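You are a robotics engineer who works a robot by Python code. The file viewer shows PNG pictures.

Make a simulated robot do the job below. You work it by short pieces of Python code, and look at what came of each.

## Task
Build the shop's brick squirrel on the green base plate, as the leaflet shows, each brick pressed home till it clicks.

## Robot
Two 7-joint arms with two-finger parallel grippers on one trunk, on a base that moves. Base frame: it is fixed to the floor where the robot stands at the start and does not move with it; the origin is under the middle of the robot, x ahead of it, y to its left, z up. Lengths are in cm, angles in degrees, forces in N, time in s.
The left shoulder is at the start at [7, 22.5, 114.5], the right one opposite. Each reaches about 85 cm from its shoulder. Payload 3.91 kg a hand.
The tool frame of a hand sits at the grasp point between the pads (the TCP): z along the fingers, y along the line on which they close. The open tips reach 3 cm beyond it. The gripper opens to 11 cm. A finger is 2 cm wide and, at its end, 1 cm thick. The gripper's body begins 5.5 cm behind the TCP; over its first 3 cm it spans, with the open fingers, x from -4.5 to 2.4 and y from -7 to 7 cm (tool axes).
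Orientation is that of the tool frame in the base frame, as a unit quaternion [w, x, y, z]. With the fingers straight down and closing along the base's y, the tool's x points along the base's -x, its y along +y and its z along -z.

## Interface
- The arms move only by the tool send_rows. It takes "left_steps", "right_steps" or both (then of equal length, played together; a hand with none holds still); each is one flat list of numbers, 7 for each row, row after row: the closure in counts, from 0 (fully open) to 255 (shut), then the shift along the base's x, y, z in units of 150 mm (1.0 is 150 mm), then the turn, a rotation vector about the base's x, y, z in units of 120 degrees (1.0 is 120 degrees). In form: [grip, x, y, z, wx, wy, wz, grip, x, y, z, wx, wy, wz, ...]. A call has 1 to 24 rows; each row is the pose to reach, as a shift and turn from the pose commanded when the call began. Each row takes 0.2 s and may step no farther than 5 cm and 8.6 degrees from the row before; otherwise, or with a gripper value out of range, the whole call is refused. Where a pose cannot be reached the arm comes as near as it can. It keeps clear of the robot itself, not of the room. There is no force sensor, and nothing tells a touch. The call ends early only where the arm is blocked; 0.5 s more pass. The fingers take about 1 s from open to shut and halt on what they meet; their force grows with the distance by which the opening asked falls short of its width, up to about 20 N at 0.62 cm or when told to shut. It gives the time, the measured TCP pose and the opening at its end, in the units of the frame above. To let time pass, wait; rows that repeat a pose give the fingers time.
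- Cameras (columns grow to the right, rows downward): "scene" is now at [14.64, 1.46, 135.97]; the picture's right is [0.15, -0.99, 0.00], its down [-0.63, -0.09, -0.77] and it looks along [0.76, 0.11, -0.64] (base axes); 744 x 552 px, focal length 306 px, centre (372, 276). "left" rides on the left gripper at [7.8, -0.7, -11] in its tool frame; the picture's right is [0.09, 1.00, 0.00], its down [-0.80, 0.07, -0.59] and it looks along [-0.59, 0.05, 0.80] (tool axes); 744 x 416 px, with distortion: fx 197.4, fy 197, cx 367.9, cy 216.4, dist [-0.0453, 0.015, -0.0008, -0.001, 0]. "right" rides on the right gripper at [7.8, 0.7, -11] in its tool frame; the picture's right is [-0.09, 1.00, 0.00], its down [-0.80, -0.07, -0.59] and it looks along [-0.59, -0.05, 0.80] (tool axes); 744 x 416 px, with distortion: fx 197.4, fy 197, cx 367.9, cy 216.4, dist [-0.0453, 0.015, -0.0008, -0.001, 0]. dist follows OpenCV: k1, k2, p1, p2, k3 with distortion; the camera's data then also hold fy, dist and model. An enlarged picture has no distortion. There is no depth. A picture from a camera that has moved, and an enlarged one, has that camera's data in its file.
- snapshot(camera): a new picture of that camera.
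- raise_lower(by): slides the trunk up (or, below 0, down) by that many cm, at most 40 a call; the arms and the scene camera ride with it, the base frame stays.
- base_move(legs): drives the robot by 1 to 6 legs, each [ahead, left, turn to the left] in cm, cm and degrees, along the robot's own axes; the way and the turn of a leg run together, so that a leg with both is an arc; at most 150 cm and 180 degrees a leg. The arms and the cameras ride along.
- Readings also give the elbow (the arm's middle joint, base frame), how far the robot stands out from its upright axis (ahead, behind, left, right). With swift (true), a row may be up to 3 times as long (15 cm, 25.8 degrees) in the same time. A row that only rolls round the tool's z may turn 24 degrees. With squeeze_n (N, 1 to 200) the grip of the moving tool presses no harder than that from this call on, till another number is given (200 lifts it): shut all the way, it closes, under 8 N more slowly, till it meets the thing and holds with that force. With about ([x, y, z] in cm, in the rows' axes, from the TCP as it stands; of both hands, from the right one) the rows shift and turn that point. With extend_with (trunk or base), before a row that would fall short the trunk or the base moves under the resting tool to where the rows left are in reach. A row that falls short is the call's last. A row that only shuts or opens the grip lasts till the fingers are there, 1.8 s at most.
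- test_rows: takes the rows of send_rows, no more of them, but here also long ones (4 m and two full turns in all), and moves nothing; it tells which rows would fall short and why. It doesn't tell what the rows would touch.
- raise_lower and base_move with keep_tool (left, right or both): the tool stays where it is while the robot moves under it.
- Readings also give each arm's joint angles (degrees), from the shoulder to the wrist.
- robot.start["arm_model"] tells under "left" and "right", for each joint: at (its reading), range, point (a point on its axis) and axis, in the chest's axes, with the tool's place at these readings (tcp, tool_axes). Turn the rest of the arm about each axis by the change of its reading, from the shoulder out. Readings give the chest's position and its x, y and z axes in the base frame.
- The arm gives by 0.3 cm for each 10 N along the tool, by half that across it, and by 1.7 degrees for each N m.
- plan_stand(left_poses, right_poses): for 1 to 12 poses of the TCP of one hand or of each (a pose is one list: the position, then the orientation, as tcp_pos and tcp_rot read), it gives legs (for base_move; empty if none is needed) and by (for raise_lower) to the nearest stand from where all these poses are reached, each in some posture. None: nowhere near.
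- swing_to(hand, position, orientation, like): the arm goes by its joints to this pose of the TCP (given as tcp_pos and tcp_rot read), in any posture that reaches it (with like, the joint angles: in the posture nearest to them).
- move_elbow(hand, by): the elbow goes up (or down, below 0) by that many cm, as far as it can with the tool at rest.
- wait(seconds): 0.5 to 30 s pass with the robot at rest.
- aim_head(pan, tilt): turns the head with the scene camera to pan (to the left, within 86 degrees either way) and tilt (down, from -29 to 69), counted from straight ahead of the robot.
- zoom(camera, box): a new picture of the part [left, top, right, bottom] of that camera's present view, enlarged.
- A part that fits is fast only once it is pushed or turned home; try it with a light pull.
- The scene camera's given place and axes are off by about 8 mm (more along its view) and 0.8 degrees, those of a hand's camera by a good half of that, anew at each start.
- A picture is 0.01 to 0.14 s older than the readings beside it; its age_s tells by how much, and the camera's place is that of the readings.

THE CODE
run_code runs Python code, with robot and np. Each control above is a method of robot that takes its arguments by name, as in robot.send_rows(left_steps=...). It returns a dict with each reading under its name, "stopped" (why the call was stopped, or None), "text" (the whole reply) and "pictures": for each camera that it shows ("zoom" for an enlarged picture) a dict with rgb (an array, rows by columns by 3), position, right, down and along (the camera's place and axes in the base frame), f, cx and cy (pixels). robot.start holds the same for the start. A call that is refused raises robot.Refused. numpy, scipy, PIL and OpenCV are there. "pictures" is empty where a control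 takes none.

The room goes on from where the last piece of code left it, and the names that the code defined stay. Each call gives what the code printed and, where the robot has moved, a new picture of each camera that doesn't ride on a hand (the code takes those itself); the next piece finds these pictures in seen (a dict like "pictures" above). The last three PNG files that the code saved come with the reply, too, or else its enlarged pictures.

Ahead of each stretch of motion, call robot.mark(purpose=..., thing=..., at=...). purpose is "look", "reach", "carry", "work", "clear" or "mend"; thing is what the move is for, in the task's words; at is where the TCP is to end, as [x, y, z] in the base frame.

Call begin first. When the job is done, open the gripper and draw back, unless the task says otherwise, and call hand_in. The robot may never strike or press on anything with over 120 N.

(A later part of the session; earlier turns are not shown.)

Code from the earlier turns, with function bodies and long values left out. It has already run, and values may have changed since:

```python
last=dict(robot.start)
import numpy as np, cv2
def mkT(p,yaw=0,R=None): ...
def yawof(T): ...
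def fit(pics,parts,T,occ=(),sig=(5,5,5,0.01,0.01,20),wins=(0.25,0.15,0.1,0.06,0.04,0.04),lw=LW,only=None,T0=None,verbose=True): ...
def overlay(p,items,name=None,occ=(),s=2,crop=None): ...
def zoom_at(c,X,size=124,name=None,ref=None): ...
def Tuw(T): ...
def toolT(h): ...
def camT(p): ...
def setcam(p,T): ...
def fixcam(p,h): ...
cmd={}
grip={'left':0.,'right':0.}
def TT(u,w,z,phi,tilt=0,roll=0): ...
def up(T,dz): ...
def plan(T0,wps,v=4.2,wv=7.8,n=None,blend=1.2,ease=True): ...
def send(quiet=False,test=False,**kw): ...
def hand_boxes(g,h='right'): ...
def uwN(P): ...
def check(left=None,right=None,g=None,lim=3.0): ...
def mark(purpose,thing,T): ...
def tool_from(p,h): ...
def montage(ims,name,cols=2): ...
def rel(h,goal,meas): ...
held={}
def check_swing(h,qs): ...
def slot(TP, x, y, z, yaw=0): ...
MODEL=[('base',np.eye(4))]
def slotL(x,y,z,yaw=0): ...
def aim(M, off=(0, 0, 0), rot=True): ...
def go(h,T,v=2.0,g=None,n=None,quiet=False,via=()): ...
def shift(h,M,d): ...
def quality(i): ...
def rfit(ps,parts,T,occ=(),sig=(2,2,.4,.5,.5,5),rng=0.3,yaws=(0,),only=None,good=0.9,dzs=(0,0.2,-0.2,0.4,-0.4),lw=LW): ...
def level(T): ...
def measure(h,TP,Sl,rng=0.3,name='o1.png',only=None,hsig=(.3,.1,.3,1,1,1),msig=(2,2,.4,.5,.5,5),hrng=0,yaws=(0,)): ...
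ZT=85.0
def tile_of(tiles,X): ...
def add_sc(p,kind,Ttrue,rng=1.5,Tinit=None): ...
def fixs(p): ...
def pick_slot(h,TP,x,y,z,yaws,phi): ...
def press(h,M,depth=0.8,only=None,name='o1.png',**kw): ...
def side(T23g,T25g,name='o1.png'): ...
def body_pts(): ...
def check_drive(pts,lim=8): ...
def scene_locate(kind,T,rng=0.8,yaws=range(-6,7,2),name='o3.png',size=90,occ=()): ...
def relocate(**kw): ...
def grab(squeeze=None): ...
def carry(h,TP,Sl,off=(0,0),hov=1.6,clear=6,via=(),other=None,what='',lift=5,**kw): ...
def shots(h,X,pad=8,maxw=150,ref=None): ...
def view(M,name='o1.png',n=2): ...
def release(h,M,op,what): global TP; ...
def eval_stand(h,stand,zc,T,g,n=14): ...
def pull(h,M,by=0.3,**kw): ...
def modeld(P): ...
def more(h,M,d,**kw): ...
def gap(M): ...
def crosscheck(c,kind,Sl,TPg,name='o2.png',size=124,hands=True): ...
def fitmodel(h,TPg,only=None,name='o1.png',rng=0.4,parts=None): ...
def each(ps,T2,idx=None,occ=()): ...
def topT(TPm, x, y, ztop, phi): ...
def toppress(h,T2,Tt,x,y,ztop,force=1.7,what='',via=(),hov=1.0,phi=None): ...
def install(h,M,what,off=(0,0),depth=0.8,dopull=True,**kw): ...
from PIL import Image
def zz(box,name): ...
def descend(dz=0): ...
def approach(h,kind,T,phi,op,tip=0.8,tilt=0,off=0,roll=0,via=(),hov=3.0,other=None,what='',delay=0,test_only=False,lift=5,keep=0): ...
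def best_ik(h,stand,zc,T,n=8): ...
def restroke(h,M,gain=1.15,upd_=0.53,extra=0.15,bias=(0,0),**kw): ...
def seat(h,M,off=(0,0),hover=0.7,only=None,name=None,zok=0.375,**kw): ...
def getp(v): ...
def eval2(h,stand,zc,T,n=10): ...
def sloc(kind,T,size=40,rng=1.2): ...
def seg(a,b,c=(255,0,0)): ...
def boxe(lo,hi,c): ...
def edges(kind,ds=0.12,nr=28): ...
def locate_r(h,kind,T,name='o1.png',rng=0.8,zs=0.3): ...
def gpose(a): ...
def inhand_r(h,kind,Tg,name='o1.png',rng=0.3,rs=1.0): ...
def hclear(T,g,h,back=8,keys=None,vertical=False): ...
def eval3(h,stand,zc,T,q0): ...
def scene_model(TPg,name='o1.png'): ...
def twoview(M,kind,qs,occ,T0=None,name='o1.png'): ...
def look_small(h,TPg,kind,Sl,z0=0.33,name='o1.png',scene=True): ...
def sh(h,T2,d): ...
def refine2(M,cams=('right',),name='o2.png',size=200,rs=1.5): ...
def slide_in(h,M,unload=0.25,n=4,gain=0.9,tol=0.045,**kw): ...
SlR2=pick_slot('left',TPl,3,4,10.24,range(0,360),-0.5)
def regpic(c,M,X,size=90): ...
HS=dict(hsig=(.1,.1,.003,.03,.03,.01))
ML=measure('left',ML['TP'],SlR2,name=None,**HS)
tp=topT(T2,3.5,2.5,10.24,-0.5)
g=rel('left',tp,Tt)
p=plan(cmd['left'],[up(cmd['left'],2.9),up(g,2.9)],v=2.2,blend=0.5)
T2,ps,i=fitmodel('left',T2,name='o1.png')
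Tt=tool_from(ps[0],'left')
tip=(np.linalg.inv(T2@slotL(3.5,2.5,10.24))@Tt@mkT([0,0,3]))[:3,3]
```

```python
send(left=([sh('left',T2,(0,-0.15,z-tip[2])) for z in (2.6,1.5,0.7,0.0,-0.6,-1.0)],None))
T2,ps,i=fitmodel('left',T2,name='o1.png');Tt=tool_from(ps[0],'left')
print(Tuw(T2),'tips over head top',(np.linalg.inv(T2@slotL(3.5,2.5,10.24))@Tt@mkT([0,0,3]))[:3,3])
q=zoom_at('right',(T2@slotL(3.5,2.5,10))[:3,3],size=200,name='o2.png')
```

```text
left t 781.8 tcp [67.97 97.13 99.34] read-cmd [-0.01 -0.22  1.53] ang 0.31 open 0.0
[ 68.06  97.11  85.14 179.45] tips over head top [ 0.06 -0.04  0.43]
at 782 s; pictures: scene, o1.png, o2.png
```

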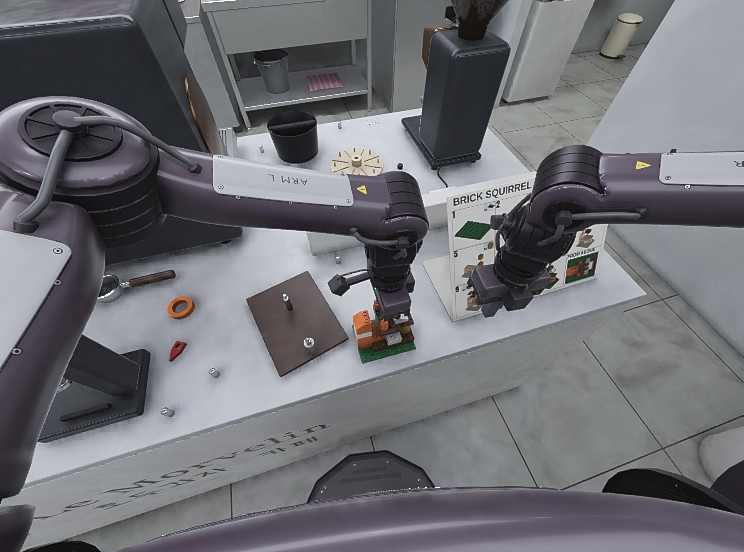

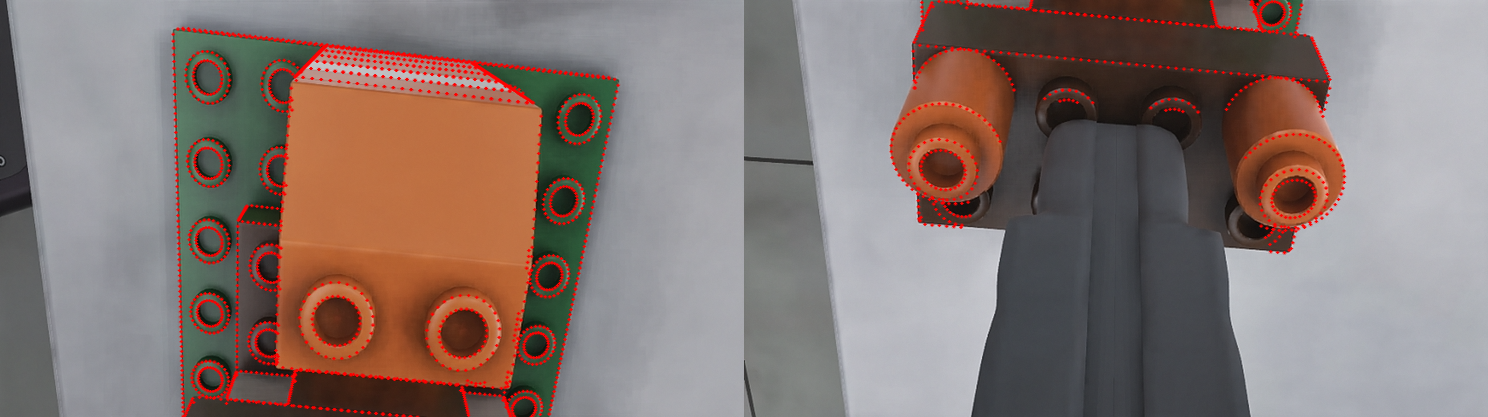

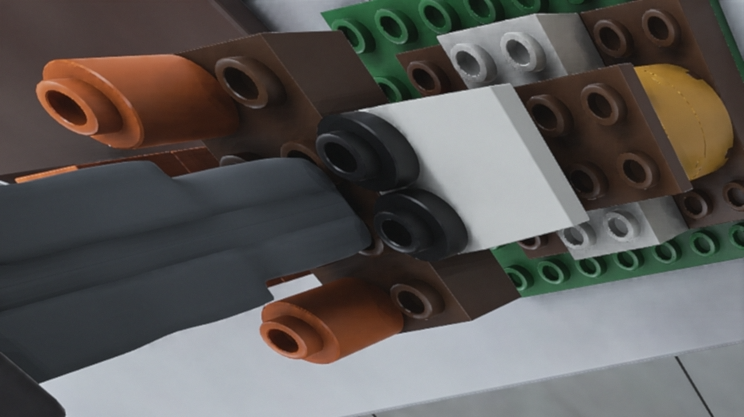

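```python
TP=level(T2);TP[2,3]=ZT
TLend=TT(93,104,104,-45,0)
pl=[up(cmd['left'],1.5)]+plan(up(cmd['left'],1.5),[up(cmd['left'],7.0),TLend],blend=0.8)
check(left=pl,g={'left':0});t=send(test=True,left=(pl,None));print(t)
mark('clear','finished brick squirrel',TLend)
send(left=(pl,[255]*5+[0]*(len(pl)-5)))
def allgaps(c,size,X=None):
    X=(TP@slotL(3.5,2.5,6.5))[:3,3] if X is None else X
    p=zoom_at(c,X,size=size);p=fixs(p) if c=='scene' else fixcam(p,c)
    occ=[(b,toolT(h)) for h in cmd for b in hand_boxes(last[h+'_opening'],h)]
    T2,i=rfit([p],MODEL,TP,rng=0.6,yaws=(-1,0,1),sig=(5,5,.3,.5,.5,5),occ=occ);print(c,Tuw(T2),'inl %.2f'%i['inl'])
    out={}
    for j,(k,Tl) in enumerate(MODEL):
        S=T2@Tl;mo=[(kk,T2@Tll) for jj,(kk,Tll) in enumerate(MODEL) if jj!=j]
        try: Ta,i=fit([p],k,S,occ=mo+occ,sig=(1e-3,1e-3,1,.01,.01,.01),wins=(.15,.1,.07),verbose=False)
        except Exception: i=None
        if i is not None and i['n']>25: out[j]=(k,round(float((np.linalg.inv(S)@Ta)[2,3]),3),i['n'],round(float(i['inl']),2))
    print(out);return p,T2
p1,T1_=allgaps('scene',90);p2,T2_=allgaps('right',240)
Image.fromarray(cv2.convertScaleAbs(p1['rgb'],alpha=1.35)).resize((1488,1104),Image.BICUBIC).save('o1.png')
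overlay(p2,[(MODEL,T2_)],s=2,name='o2.png');
```

```text
rows 10 near: {'left hand model': (-0.0, 0)} {'left': [115.0, 47.0, -125.0, 136.0, -67.0, 1.0, 50.0], 'right': [116.0, 55.0, -130.0, 120.0, -68.0, 4.0, -35.0]}
every row is in reach
left t 784.3 tcp [ 92.99 103.42 104.28] read-cmd [-0.01 -0.58  0.28] ang 0.24 open 11.0
scene [ 68.4   97.12  85.14 179.03] inl 0.93
{0: ('base', -0.011, 596, 0.93), 2: ('b24', -0.002, 276, 0.96), 3: ('b22', -0.045, 137, 0.82), 4: ('b24', -0.008, 231, 0.96), 5: ('b24', 0.005, 236, 0.94), 6: ('b24', 0.011, 277, 0.84), 7: ('r22', -0.013, 80, 0.7), 8: ('r22', -0.018, 44, 0.83), 9: ('b22', 0.02, 140, 0.89), 10: ('b23', 0.072, 148, 0.89), 11: ('b22', 0.058, 153, 0.92), 12: ('p25', 0.025, 266, 0.88), 13: ('b22', 0.091, 152, 0.7), 14: ('b23', 0.051, 116, 0.93), 15: ('slope', 0.003, 104, 0.84), 16: ('slope', 0.047, 265, 0.9), 17: ('b24', -0.013, 589, 0.92), 18: ('rp11', -0.017, 136, 0.9), 19: ('r11', -0.02, 139, 0.97), 20: ('rp11', -0.013, 128, 0.88), 21: ('r11', 0.006, 134, 0.58)}
right [ 68.18  97.19  84.94 179.38] inl 0.93
nothing seen
nothing seen
nothing seen
nothing seen
nothing seen
{0: ('base', -0.0, 1189, 0.98), 1: ('b24', 0.014, 108, 0.91), 2: ('b24', 0.016, 60, 0.93), 4: ('b24', -0.003, 419, 0.89), 5: ('b24', -0.001, 357, 0.92), 7: ('r22', 0.064, 92, 0.82), 8: ('r22', 0.016, 51, 0.75), 12: ('p25', -0.007, 336, 0.93), 13: ('b22', -0.024, 50, 0.99), 15: ('slope', 0.022, 90, 0.8), 16: ('slope', -0.003, 224, 0.81), 17: ('b24', 0.004, 483, 0.96), 18: ('rp11', 0.007, 128, 0.81), 19: ('r11', -0.01, 116, 0.83), 20: ('rp11', 0.0, 127, 0.79), 21: ('r11', 0.049, 126, 0.91)}
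at 784 s; pictures: scene, o1.png, o2.png
```

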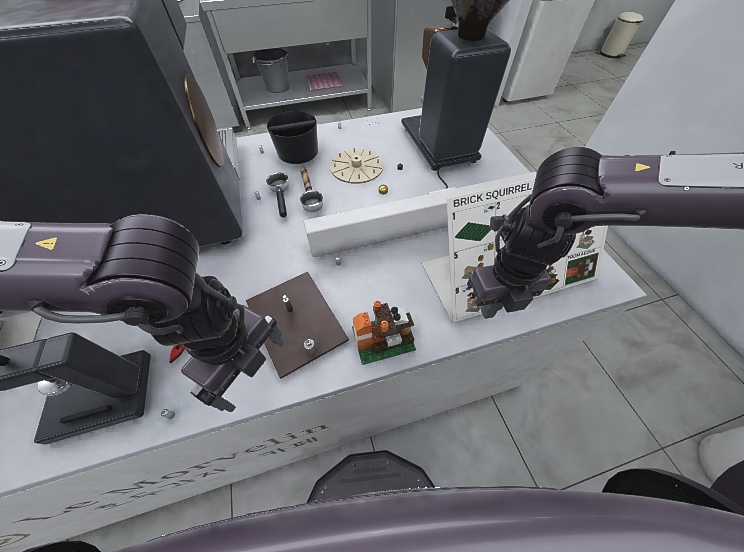

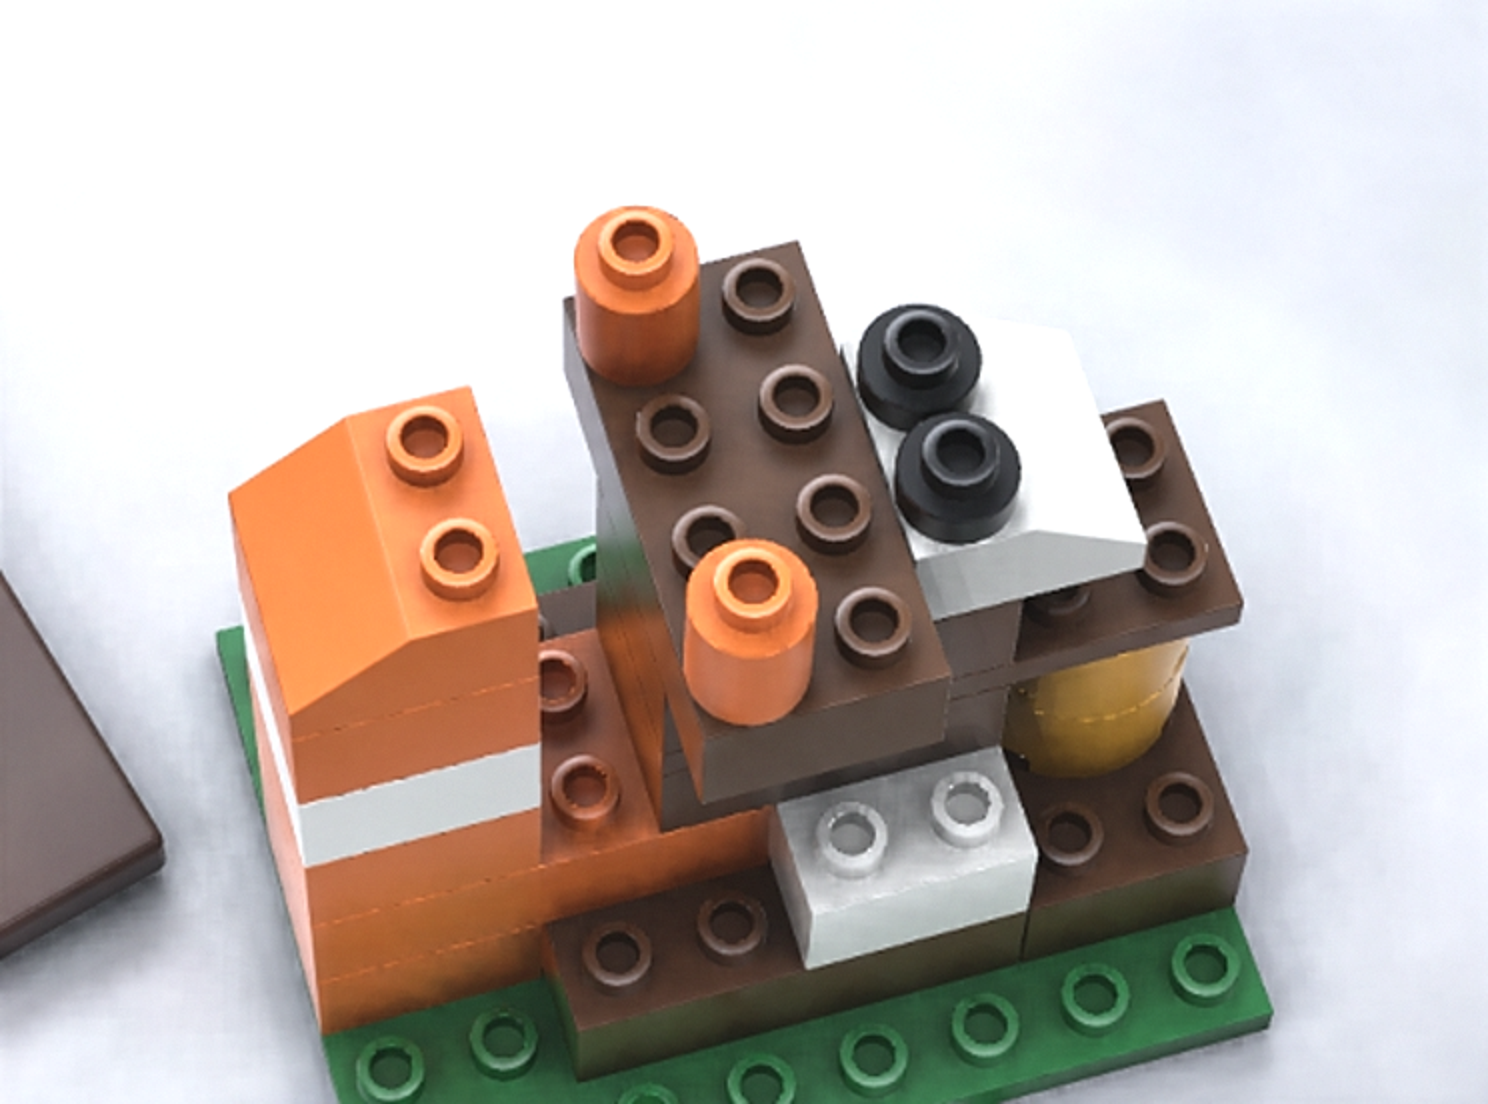

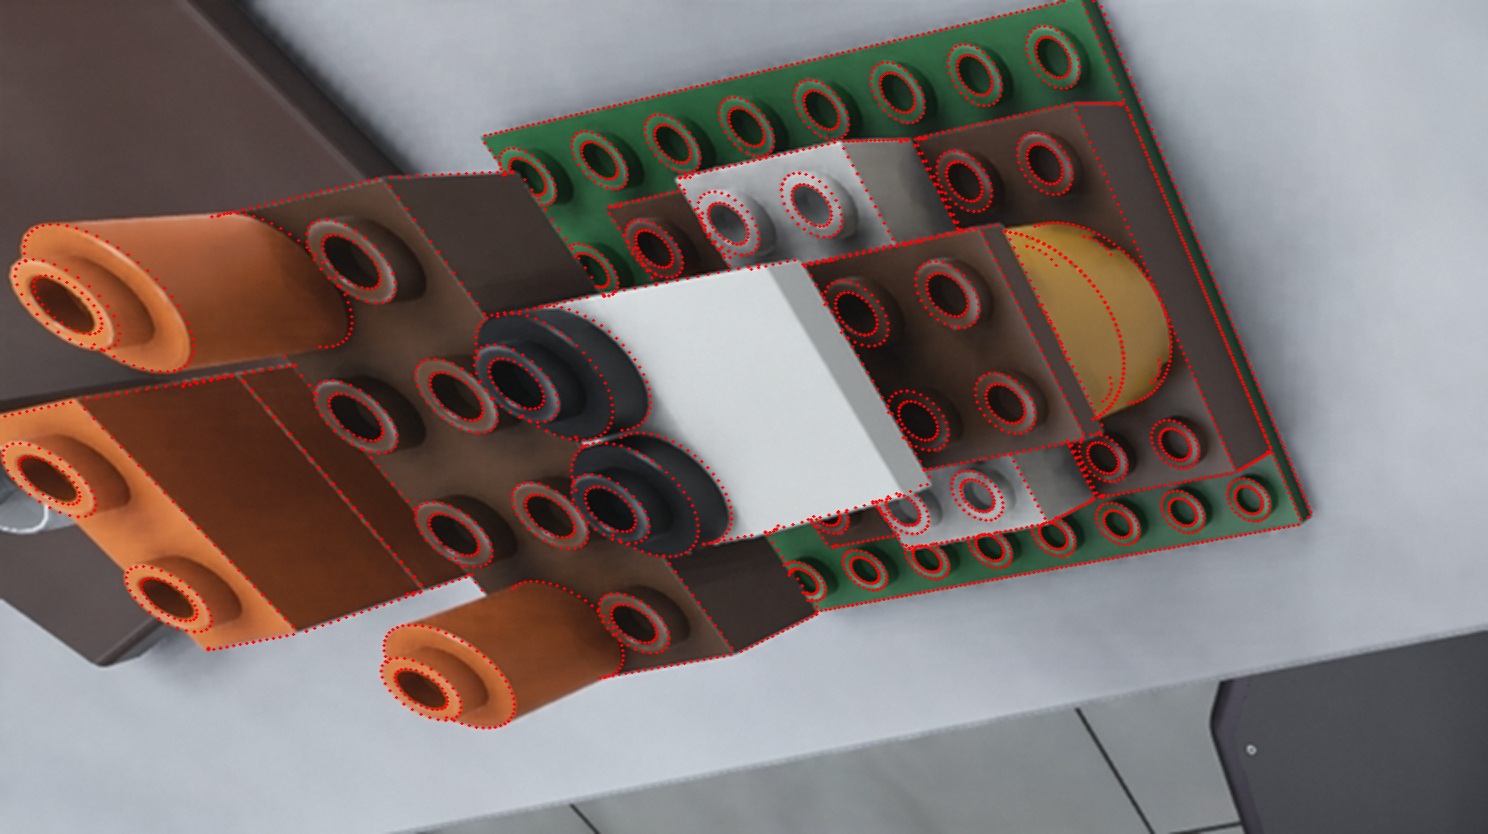

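```python
def reg(p,T2):
    q=dict(p);return setcam(q,TP@np.linalg.inv(T2)@camT(p)) or q
views=[reg(p1,T1_),reg(p2,T2_)]
p3,T3_=allgaps('scene',124,X=(TP@slotL(3.5,2.5,8))[:3,3]);views.append(reg(p3,T3_))
for j in (11,13,16,15,17,18,20,19,21):
    k,Tl=MODEL[j];S=TP@Tl;mo=[(kk,TP@Tll) for jj,(kk,Tll) in enumerate(MODEL) if jj!=j]
    Ta,i=fit(views,k,S,occ=mo,sig=(.3,.3,.3,3,3,.5 if k[0]!='r' else .01),wins=(.1,.07,.05,.04),verbose=False)
    E=np.linalg.inv(TP)@Ta;print(j,k,'bottom off',np.round(E[:3,3]-Tl[:3,3],3).tolist(),'lean',np.round(np.degrees(E[:2,2]),2),'inl %.2f n %d'%(i['inl'],i['n']),np.round(i['sd'][:5],2))
ims=[]
for j in (19,21):
    X=(TP@MODEL[j][1]@mkT([0,0,1.0]))[:3,3]
    a=zoom_at('right',X,size=100);ims.append(cv2.convertScaleAbs(a['rgb'],alpha=1.8)[:416])
a=zoom_at('left',(TP@slotL(2,2.5,7))[:3,3],size=120);ims.append(cv2.convertScaleAbs(a['rgb'],alpha=1.4)[:416])
montage(ims,'o1.png')
```

```text
scene [ 68.41  97.12  85.17 179.07] inl 0.95
{0: ('base', -0.006, 946, 0.96), 2: ('b24', 0.005, 270, 0.98), 3: ('b22', -0.063, 130, 0.89), 4: ('b24', -0.011, 227, 0.96), 5: ('b24', -0.004, 237, 0.99), 6: ('b24', 0.002, 270, 0.92), 7: ('r22', 0.06, 76, 0.76), 8: ('r22', -0.015, 40, 0.87), 9: ('b22', 0.021, 133, 0.92), 10: ('b23', 0.074, 139, 0.96), 11: ('b22', 0.07, 151, 0.93), 12: ('p25', 0.014, 253, 0.93), 13: ('b22', 0.126, 152, 0.95), 14: ('b23', 0.044, 105, 0.95), 15: ('slope', -0.005, 102, 0.9), 16: ('slope', 0.049, 266, 0.98), 17: ('b24', -0.016, 585, 0.95), 18: ('rp11', -0.022, 134, 0.98), 19: ('r11', -0.02, 139, 0.98), 20: ('rp11', -0.021, 126, 0.91), 21: ('r11', 0.001, 134, 0.77)}
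11 b22 bottom off [-0.008, -0.067, 0.161] lean [0.46 0.62] inl 0.98 n 302 [0.07 0.04 0.18 0.34 0.38]
13 b22 bottom off [0.013, 0.028, 0.018] lean [ 0.61 -0.8 ] inl 0.97 n 349 [0.01 0.01 0.02 0.34 0.38]
16 slope bottom off [0.036, 0.02, -0.0] lean [-0.42  0.15] inl 0.98 n 743 [0.01 0.01 0.01 0.19 0.24]
15 slope bottom off [0.006, 0.011, 0.015] lean [-0.29 -0.68] inl 0.88 n 297 [0.01 0.02 0.01 0.48 0.39]
17 b24 bottom off [-0.004, -0.0, -0.004] lean [-0.07 -0.05] inl 0.96 n 1650 [0.01 0.   0.   0.13 0.12]
18 rp11 bottom off [-0.01, 0.0, -0.004] lean [-0.   -0.42] inl 0.91 n 390 [0.01 0.01 0.01 0.56 0.65]
20 rp11 bottom off [0.005, -0.01, 0.0] lean [-0.09 -0.1 ] inl 0.89 n 367 [0.01 0.01 0.01 0.56 0.62]
19 r11 bottom off [0.0, 0.01, -0.013] lean [-0.04 -0.41] inl 0.93 n 383 [0.01 0.01 0.01 0.25 0.29]
21 r11 bottom off [-0.004, 0.013, 0.008] lean [-1.16 -0.17] inl 0.93 n 396 [0.01 0.01 0.01 0.26 0.29]
at 784 s; pictures: o1.png
```

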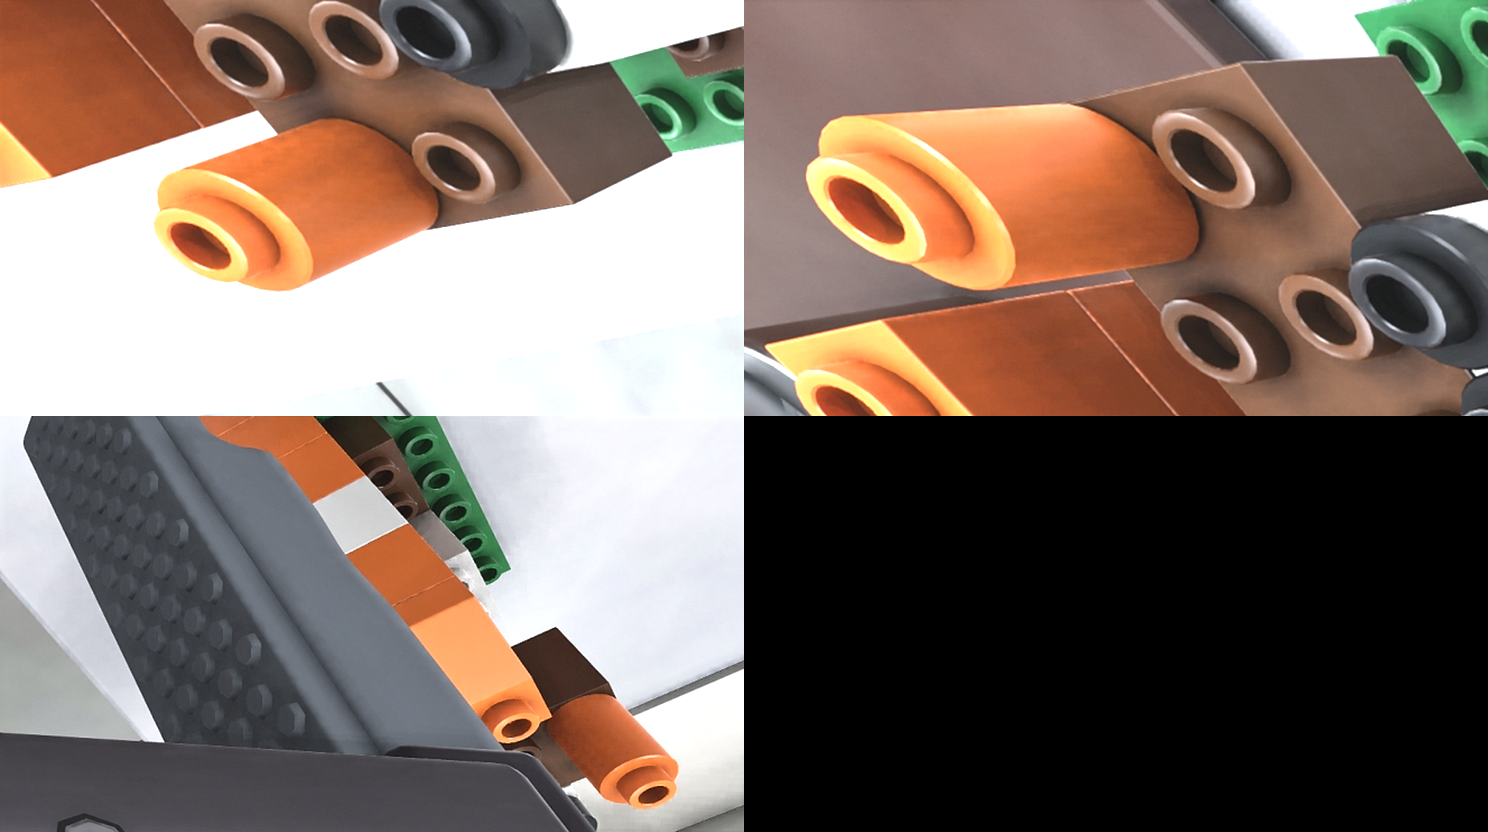

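```python
TPr=level(T2_);TPr[2,3]=84.92
tp=topT(TPr,3,4,10.24+1.92,-90.6);print(Tuw(tp))
pr=plan(cmd['right'],[up(tp,2.6),up(tp,1.1)])
check(right=pr+[tp],g={'right':0});t=send(test=True,right=(pr+[up(tp,-0.5)],None));print(t)
if t.startswith('every'):
    mark('work','press home: second orange ear, to set it square',tp)
    send(right=(pr,None))
    T2,ps,i=fitmodel('right',TPr,name='o1.png');Tt=tool_from(ps[0],'right')
    S=T2@slotL(3,4,10.24);E=np.linalg.inv(S)@Tt;tip=(E@mkT([0,0,3]))[:3,3];print('tips over ear base',tip,'tool lean',np.degrees(-E[:2,2]))
```

```text
[ 68.95  94.78 101.16 -90.6 ]
rows 8 near: {'right hand model': (-0.1, 7)} {'left': [114.0, 47.0, -125.0, 137.0, -67.0, -0.0, 50.0], 'right': [103.0, 16.0, -118.0, 98.0, -64.0, 9.0, -19.0]}
every row is in reach
right t 786.8 tcp [ 69.07  94.74 102.16] read-cmd [ 0.12 -0.04 -0.1 ] ang 0.33 open 0.0
tips over ear base [-0.01  0.07  3.32] tool lean [0.44 0.01]
at 787 s; pictures: scene, o1.png
```

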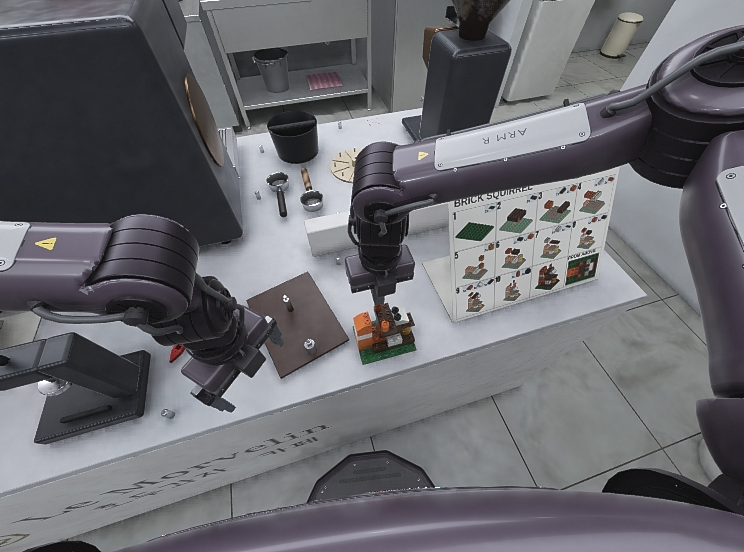

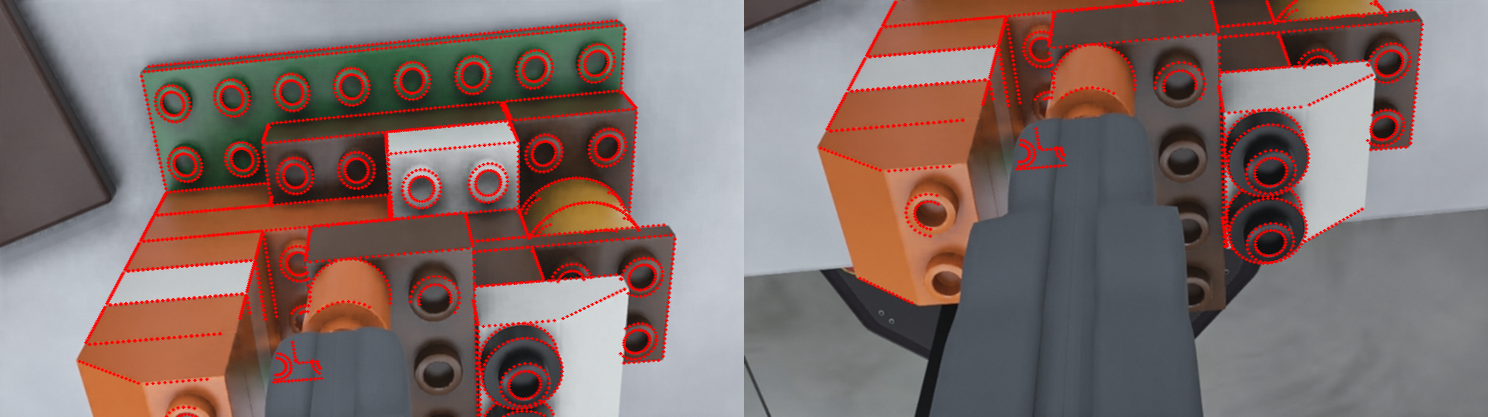

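```python
send(right=([sh('right',T2,(0.0,-0.1,2.6-tip[2])),sh('right',T2,(0.03,-0.1,2.2-tip[2])),sh('right',T2,(0.06,-0.1,1.85-tip[2]))],None))
T2,ps,i=fitmodel('right',T2,name='o1.png');Tt=tool_from(ps[0],'right')
S=T2@slotL(3,4,10.24);print('tips over ear base',np.round((np.linalg.inv(S)@Tt@mkT([0,0,3]))[:3,3],3).tolist(),'nominal 2.35')
```

```text
right t 787.6 tcp [ 68.83  94.76 101.19] read-cmd [-0.06 -0.12  0.4 ] ang 0.27 open 0.0
tips over ear base [0.152, 0.092, 2.374] nominal 2.35
at 788 s; pictures: scene, o1.png
```

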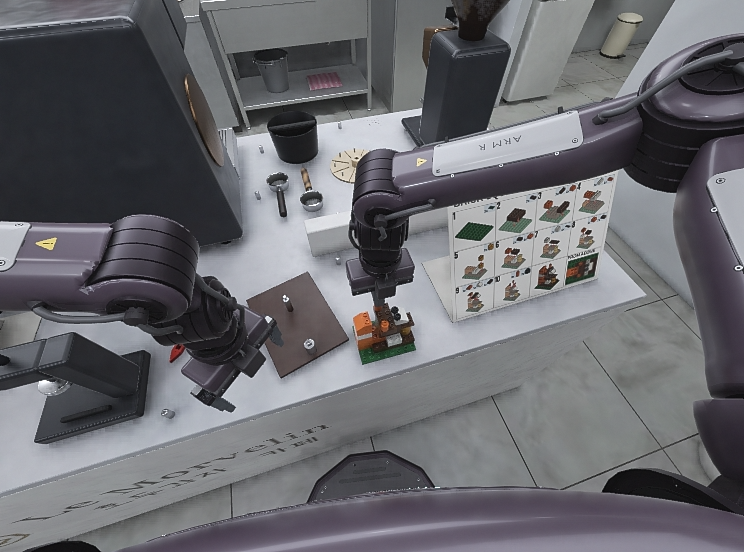

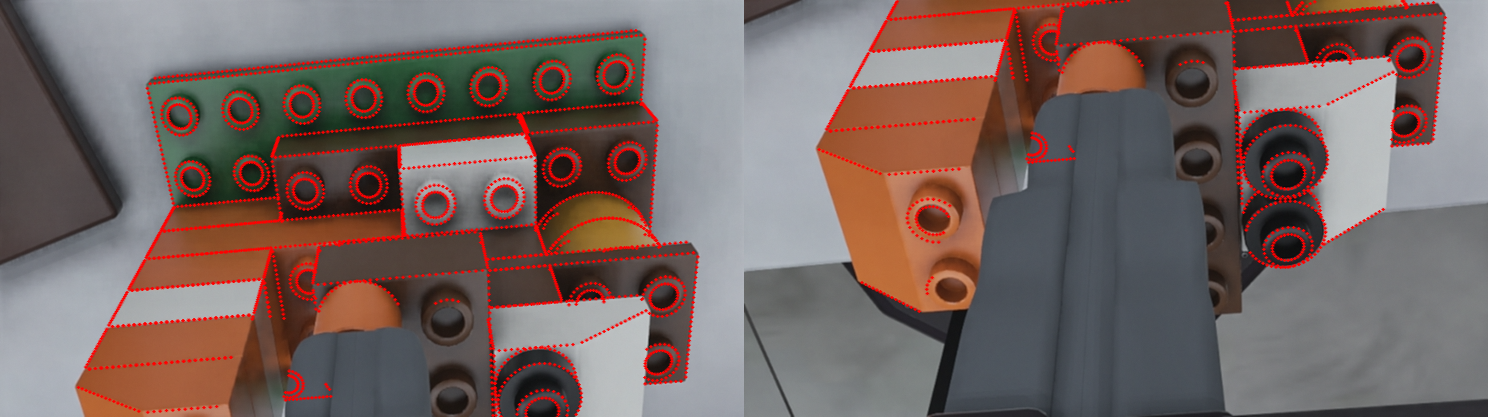

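```python
send(right=([sh('right',T2,(0.0,-0.03,-0.2))],None))
T2,ps,i=fitmodel('right',T2,name='o1.png');Tt=tool_from(ps[0],'right')
S=T2@slotL(3,4,10.24);print('tips over ear base',np.round((np.linalg.inv(S)@Tt@mkT([0,0,3]))[:3,3],3).tolist(),'nominal 2.35')
each(ps,T2,idx=[15,16,17,18,20])
```

```text
right t 787.9 tcp [ 68.83  94.74 101.18] read-cmd [-0.06 -0.17  0.59] ang 0.18 open 0.0
tips over ear base [0.155, 0.101, 2.364] nominal 2.35
15 slope [0.01 0.01 0.02] [ 0.4  -0.42 -0.01] n 179 inl 0.86 sd [0.07 0.47 0.53]
16 slope [0.01 0.04 0.06] [-0.38  0.55 -0.09] n 154 inl 0.92 sd [0.09 0.59 0.32]
17 b24 [0.04 0.06 0.04] [ 0.48 -0.21  0.6 ] n 199 inl 0.73 sd [0.06 0.43 0.42]
18 rp11 [-0.01 -0.03 -0.09] [-0.04 -0.03  0.  ] n 100 inl 0.92 sd [0.1  0.66 0.64]
20 rp11 [ 0.02 -0.08 -0.14] [-0.62  0.01  0.01] n 218 inl 0.87 sd [0.07 0.52 0.5 ]
at 788 s; pictures: scene, o1.png
```

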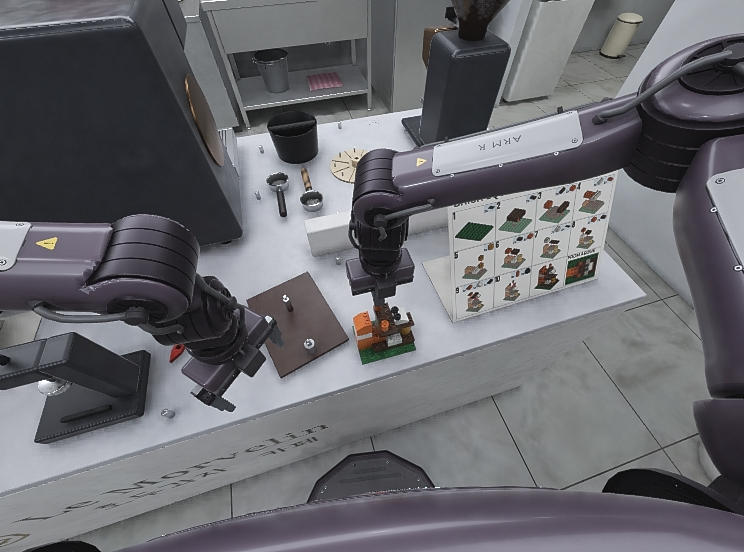

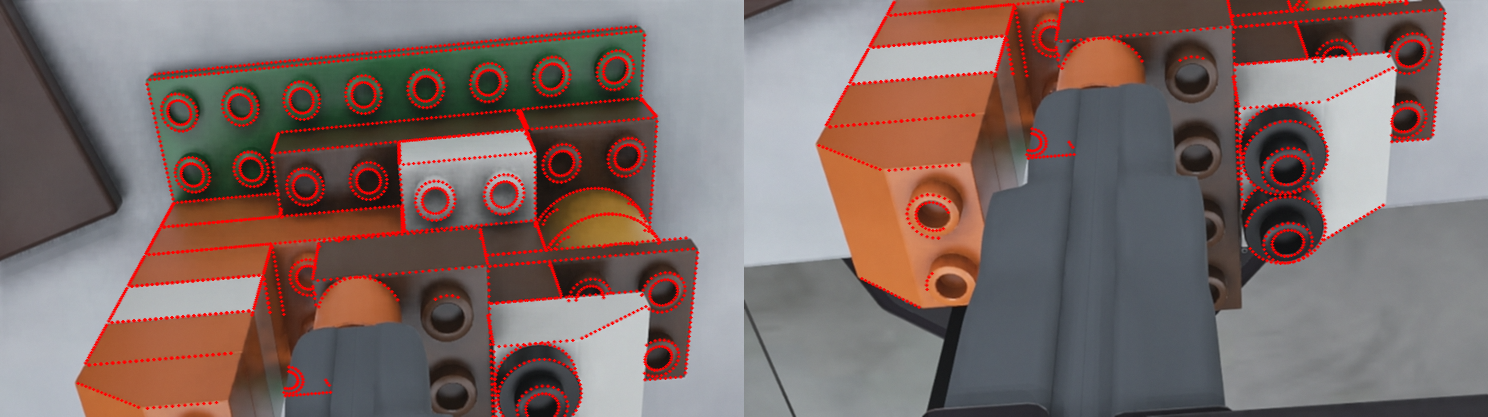

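```python
TP=level(T2);TP[2,3]=ZT
TRend=TT(50,104,103.3,-95)
pr=[up(cmd['right'],0.7)]+plan(up(cmd['right'],0.7),[up(cmd['right'],3.6),TRend],blend=0.8)
check(right=pr,g={'right':11});t=send(test=True,right=(pr,None));print(t)
mark('clear','finished brick squirrel',TRend)
send(right=(pr,[255]*4+[0]*(len(pr)-4)))
print(last['right_opening'])
p1,T1_=allgaps('scene',100);p2,T2_=allgaps('right',240);p3,T3_=allgaps('scene',124,X=(TP@slotL(3.5,2.5,8))[:3,3])
views=[reg(p1,T1_),reg(p2,T2_),reg(p3,T3_)]
def topfits(idx=(12,16,15,17,18,20,19,21)):
  for j in idx:
    k,Tl=MODEL[j];S=TP@Tl;mo=[(kk,TP@Tll) for jj,(kk,Tll) in enumerate(MODEL) if jj!=j]
    Ta,i=fit(views,k,S,occ=mo,sig=(.3,.3,.3,3,3,2 if k[0]!='r' else .01),wins=(.1,.07,.05,.04),verbose=False)
    E=np.linalg.inv(TP)@Ta;print(j,k,'bottom off',np.round(E[:3,3]-Tl[:3,3],3).tolist(),'lean',np.round(np.degrees(E[:2,2]),2),'yaw %.2f'%((yawof(E)-yawof(Tl)+180)%360-180),'inl %.2f n %d'%(i['inl'],i['n']))
topfits()
overlay(p2,[(MODEL,T2_)],s=2,name='o2.png');
```

```text
rows 9 near: {'right hand model': (0.7, 0)} {'left': [114.0, 46.0, -124.0, 137.0, -67.0, 0.0, 51.0], 'right': [115.0, 57.0, -128.0, 121.0, -69.0, 3.0, -35.0]}
every row is in reach
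right t 790.2 tcp [ 50.01 103.62 103.41] read-cmd [ 0.01 -0.38  0.11] ang 0.14 open 10.99
10.99
scene [ 68.44  97.12  85.14 179.13] inl 0.94
{0: ('base', -0.004, 795, 0.93), 2: ('b24', 0.003, 277, 0.97), 3: ('b22', -0.042, 133, 0.75), 4: ('b24', -0.007, 232, 0.94), 5: ('b24', -0.012, 237, 0.96), 6: ('b24', 0.004, 273, 0.85), 7: ('r22', 0.042, 77, 0.66), 8: ('r22', -0.016, 42, 0.91), 9: ('b22', 0.01, 139, 0.87), 10: ('b23', 0.072, 143, 0.91), 11: ('b22', 0.054, 152, 0.92), 12: ('p25', 0.016, 268, 0.88), 13: ('b22', 0.094, 150, 0.77), 14: ('b23', 0.043, 112, 0.93), 15: ('slope', -0.003, 105, 0.85), 16: ('slope', 0.025, 263, 0.92), 17: ('b24', -0.009, 586, 0.92), 18: ('rp11', -0.02, 136, 0.91), 19: ('r11', -0.007, 139, 0.97), 20: ('rp11', -0.013, 129, 0.87), 21: ('r11', -0.009, 138, 0.95)}
right [ 68.36  97.06  84.9  179.35] inl 0.93
nothing seen
nothing seen
nothing seen
nothing seen
nothing seen
{0: ('base', 0.001, 1147, 0.98), 1: ('b24', 0.015, 108, 0.93), 2: ('b24', 0.013, 53, 0.87), 4: ('b24', -0.005, 404, 0.92), 5: ('b24', -0.004, 353, 0.93), 7: ('r22', 0.064, 90, 0.85), 8: ('r22', 0.023, 47, 0.82), 12: ('p25', -0.006, 335, 0.92), 13: ('b22', -0.026, 53, 0.96), 15: ('slope', 0.025, 100, 0.72), 16: ('slope', -0.004, 224, 0.93), 17: ('b24', 0.004, 482, 0.96), 18: ('rp11', 0.01, 128, 0.84), 19: ('r11', -0.004, 114, 0.84), 20: ('rp11', -0.002, 129, 0.76), 21: ('r11', 0.005, 129, 0.86)}
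scene [ 68.44  97.11  85.14 179.14] inl 0.96
{0: ('base', -0.003, 964, 0.96), 2: ('b24', 0.004, 275, 0.99), 3: ('b22', -0.054, 135, 0.86), 4: ('b24', -0.017, 227, 0.97), 5: ('b24', -0.012, 236, 0.98), 6: ('b24', 0.009, 269, 0.91), 7: ('r22', 0.059, 78, 0.75), 8: ('r22', -0.034, 43, 0.92), 9: ('b22', 0.009, 134, 0.93), 10: ('b23', 0.069, 142, 0.97), 11: ('b22', 0.055, 151, 0.94), 12: ('p25', 0.011, 261, 0.91), 13: ('b22', 0.106, 151, 0.95), 14: ('b23', 0.043, 105, 0.98), 15: ('slope', 0.002, 104, 0.9), 16: ('slope', 0.027, 266, 0.98), 17: ('b24', -0.01, 584, 0.95), 18: ('rp11', -0.023, 134, 0.94), 19: ('r11', -0.006, 139, 0.99), 20: ('rp11', -0.013, 130, 0.93), 21: ('r11', -0.012, 137, 0.96)}
12 p25 bottom off [-0.005, 0.001, 0.053] lean [ 0.79 -0.3 ] yaw -0.00 inl 0.93 n 840
16 slope bottom off [0.034, 0.012, -0.001] lean [-0.39  0.05] yaw -0.04 inl 0.99 n 745
15 slope bottom off [0.008, 0.014, 0.012] lean [-0.4  -0.66] yaw -0.32 inl 0.86 n 310
17 b24 bottom off [-0.007, -0.002, -0.004] lean [-0.03  0.07] yaw 0.02 inl 0.97 n 1645
18 rp11 bottom off [-0.007, 0.003, -0.004] lean [-0.24 -0.57] yaw 0.00 inl 0.92 n 384
20 rp11 bottom off [0.004, -0.01, 0.003] lean [ 0.01 -0.16] yaw 0.00 inl 0.91 n 377
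19 r11 bottom off [-0.001, 0.011, -0.008] lean [-0.04 -0.3 ] yaw 0.00 inl 0.95 n 383
21 r11 bottom off [-0.013, 0.014, -0.009] lean [-0.15 -0.36] yaw 0.00 inl 0.96 n 394
at 790 s; pictures: scene, o2.png
```

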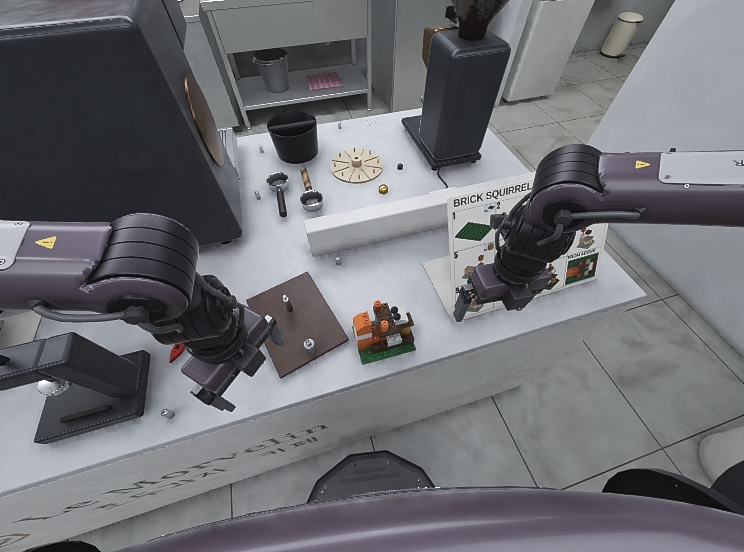

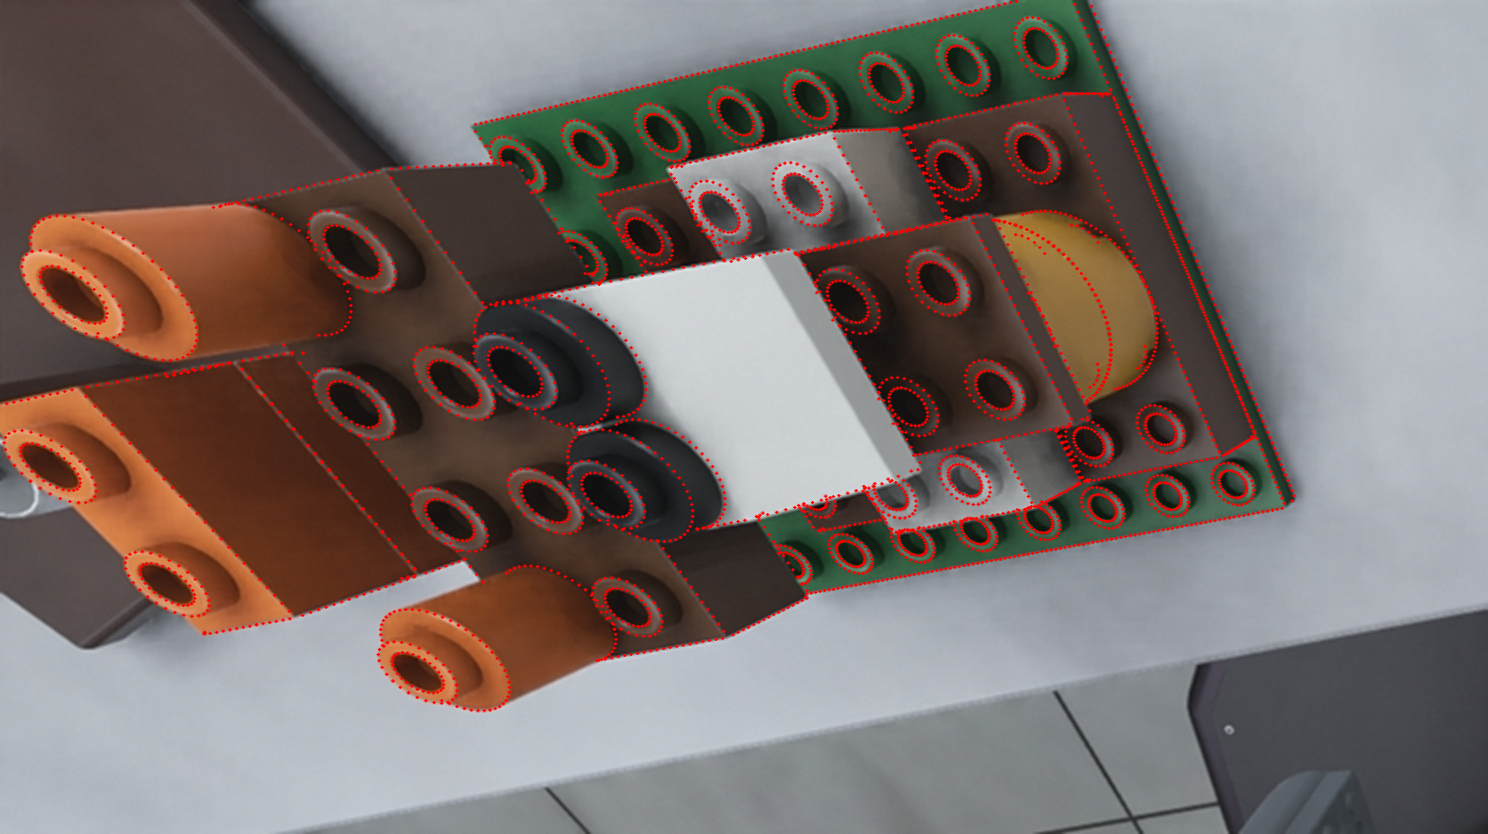

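```python
from PIL import Image
r = robot.snapshot(camera="scene")
print(r["text"][:1500])
p = r["pictures"]["scene"]
Image.fromarray(p["rgb"]).resize((1488,1104), Image.LANCZOS).save("final_scene.png")
```

```text
taken
at 790 s; pictures: final_scene.png
```

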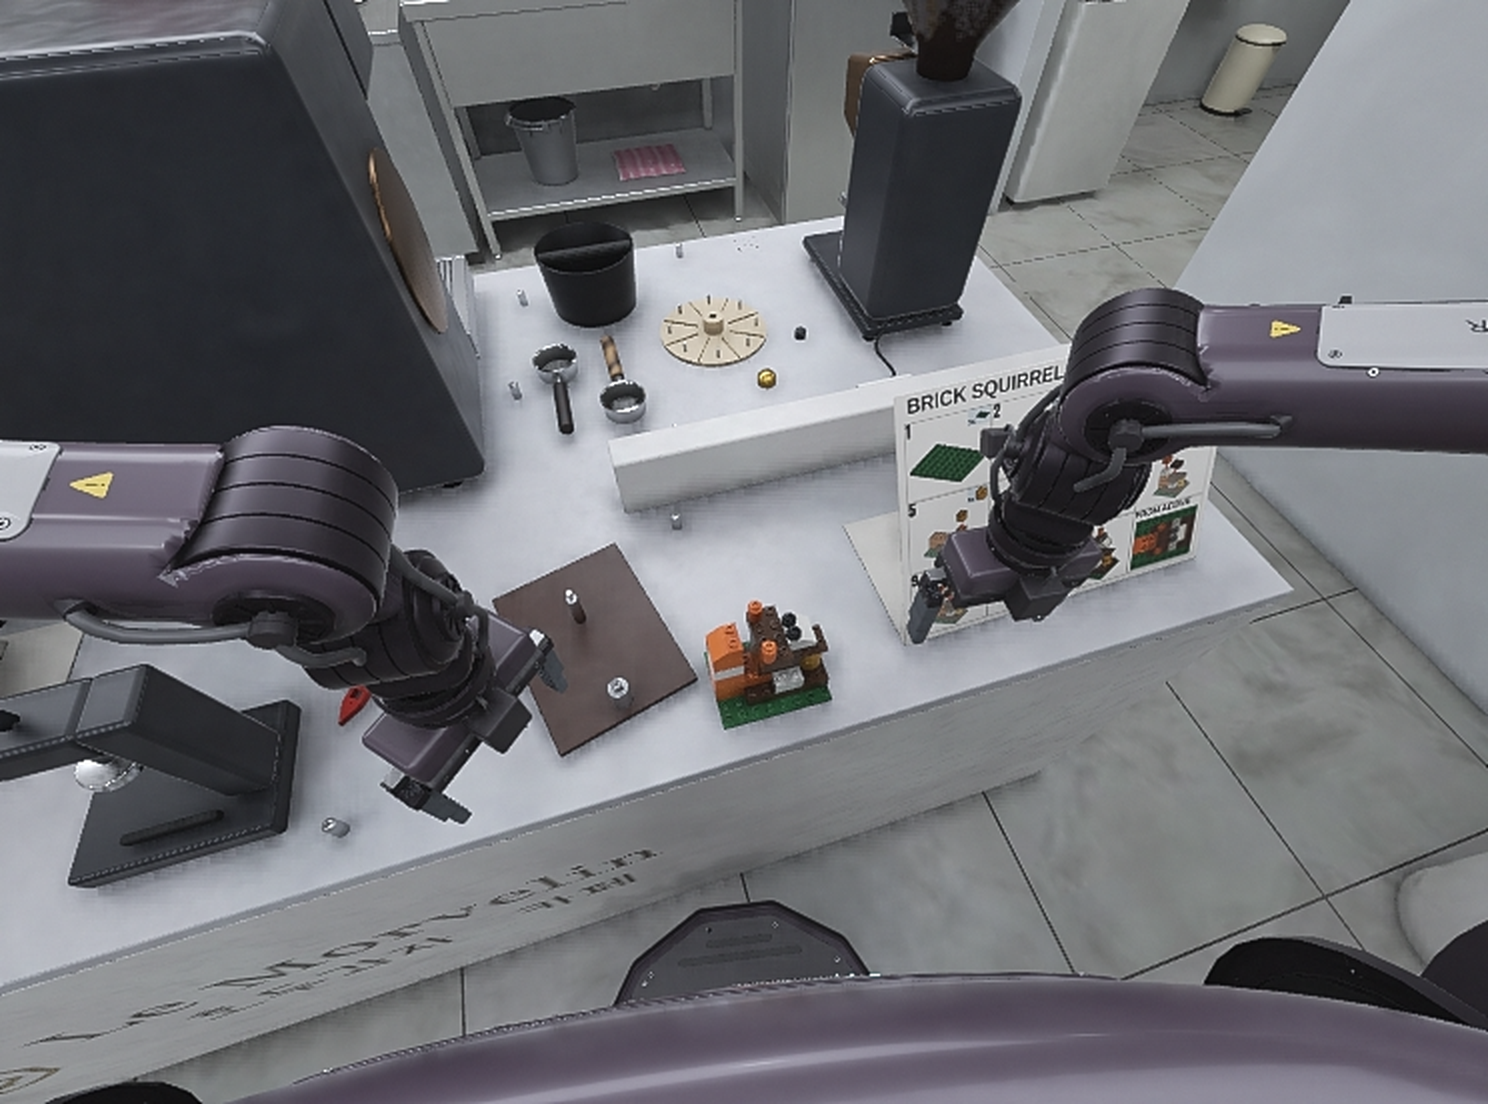

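Request:
hand_in()

```text
Handed in.
```

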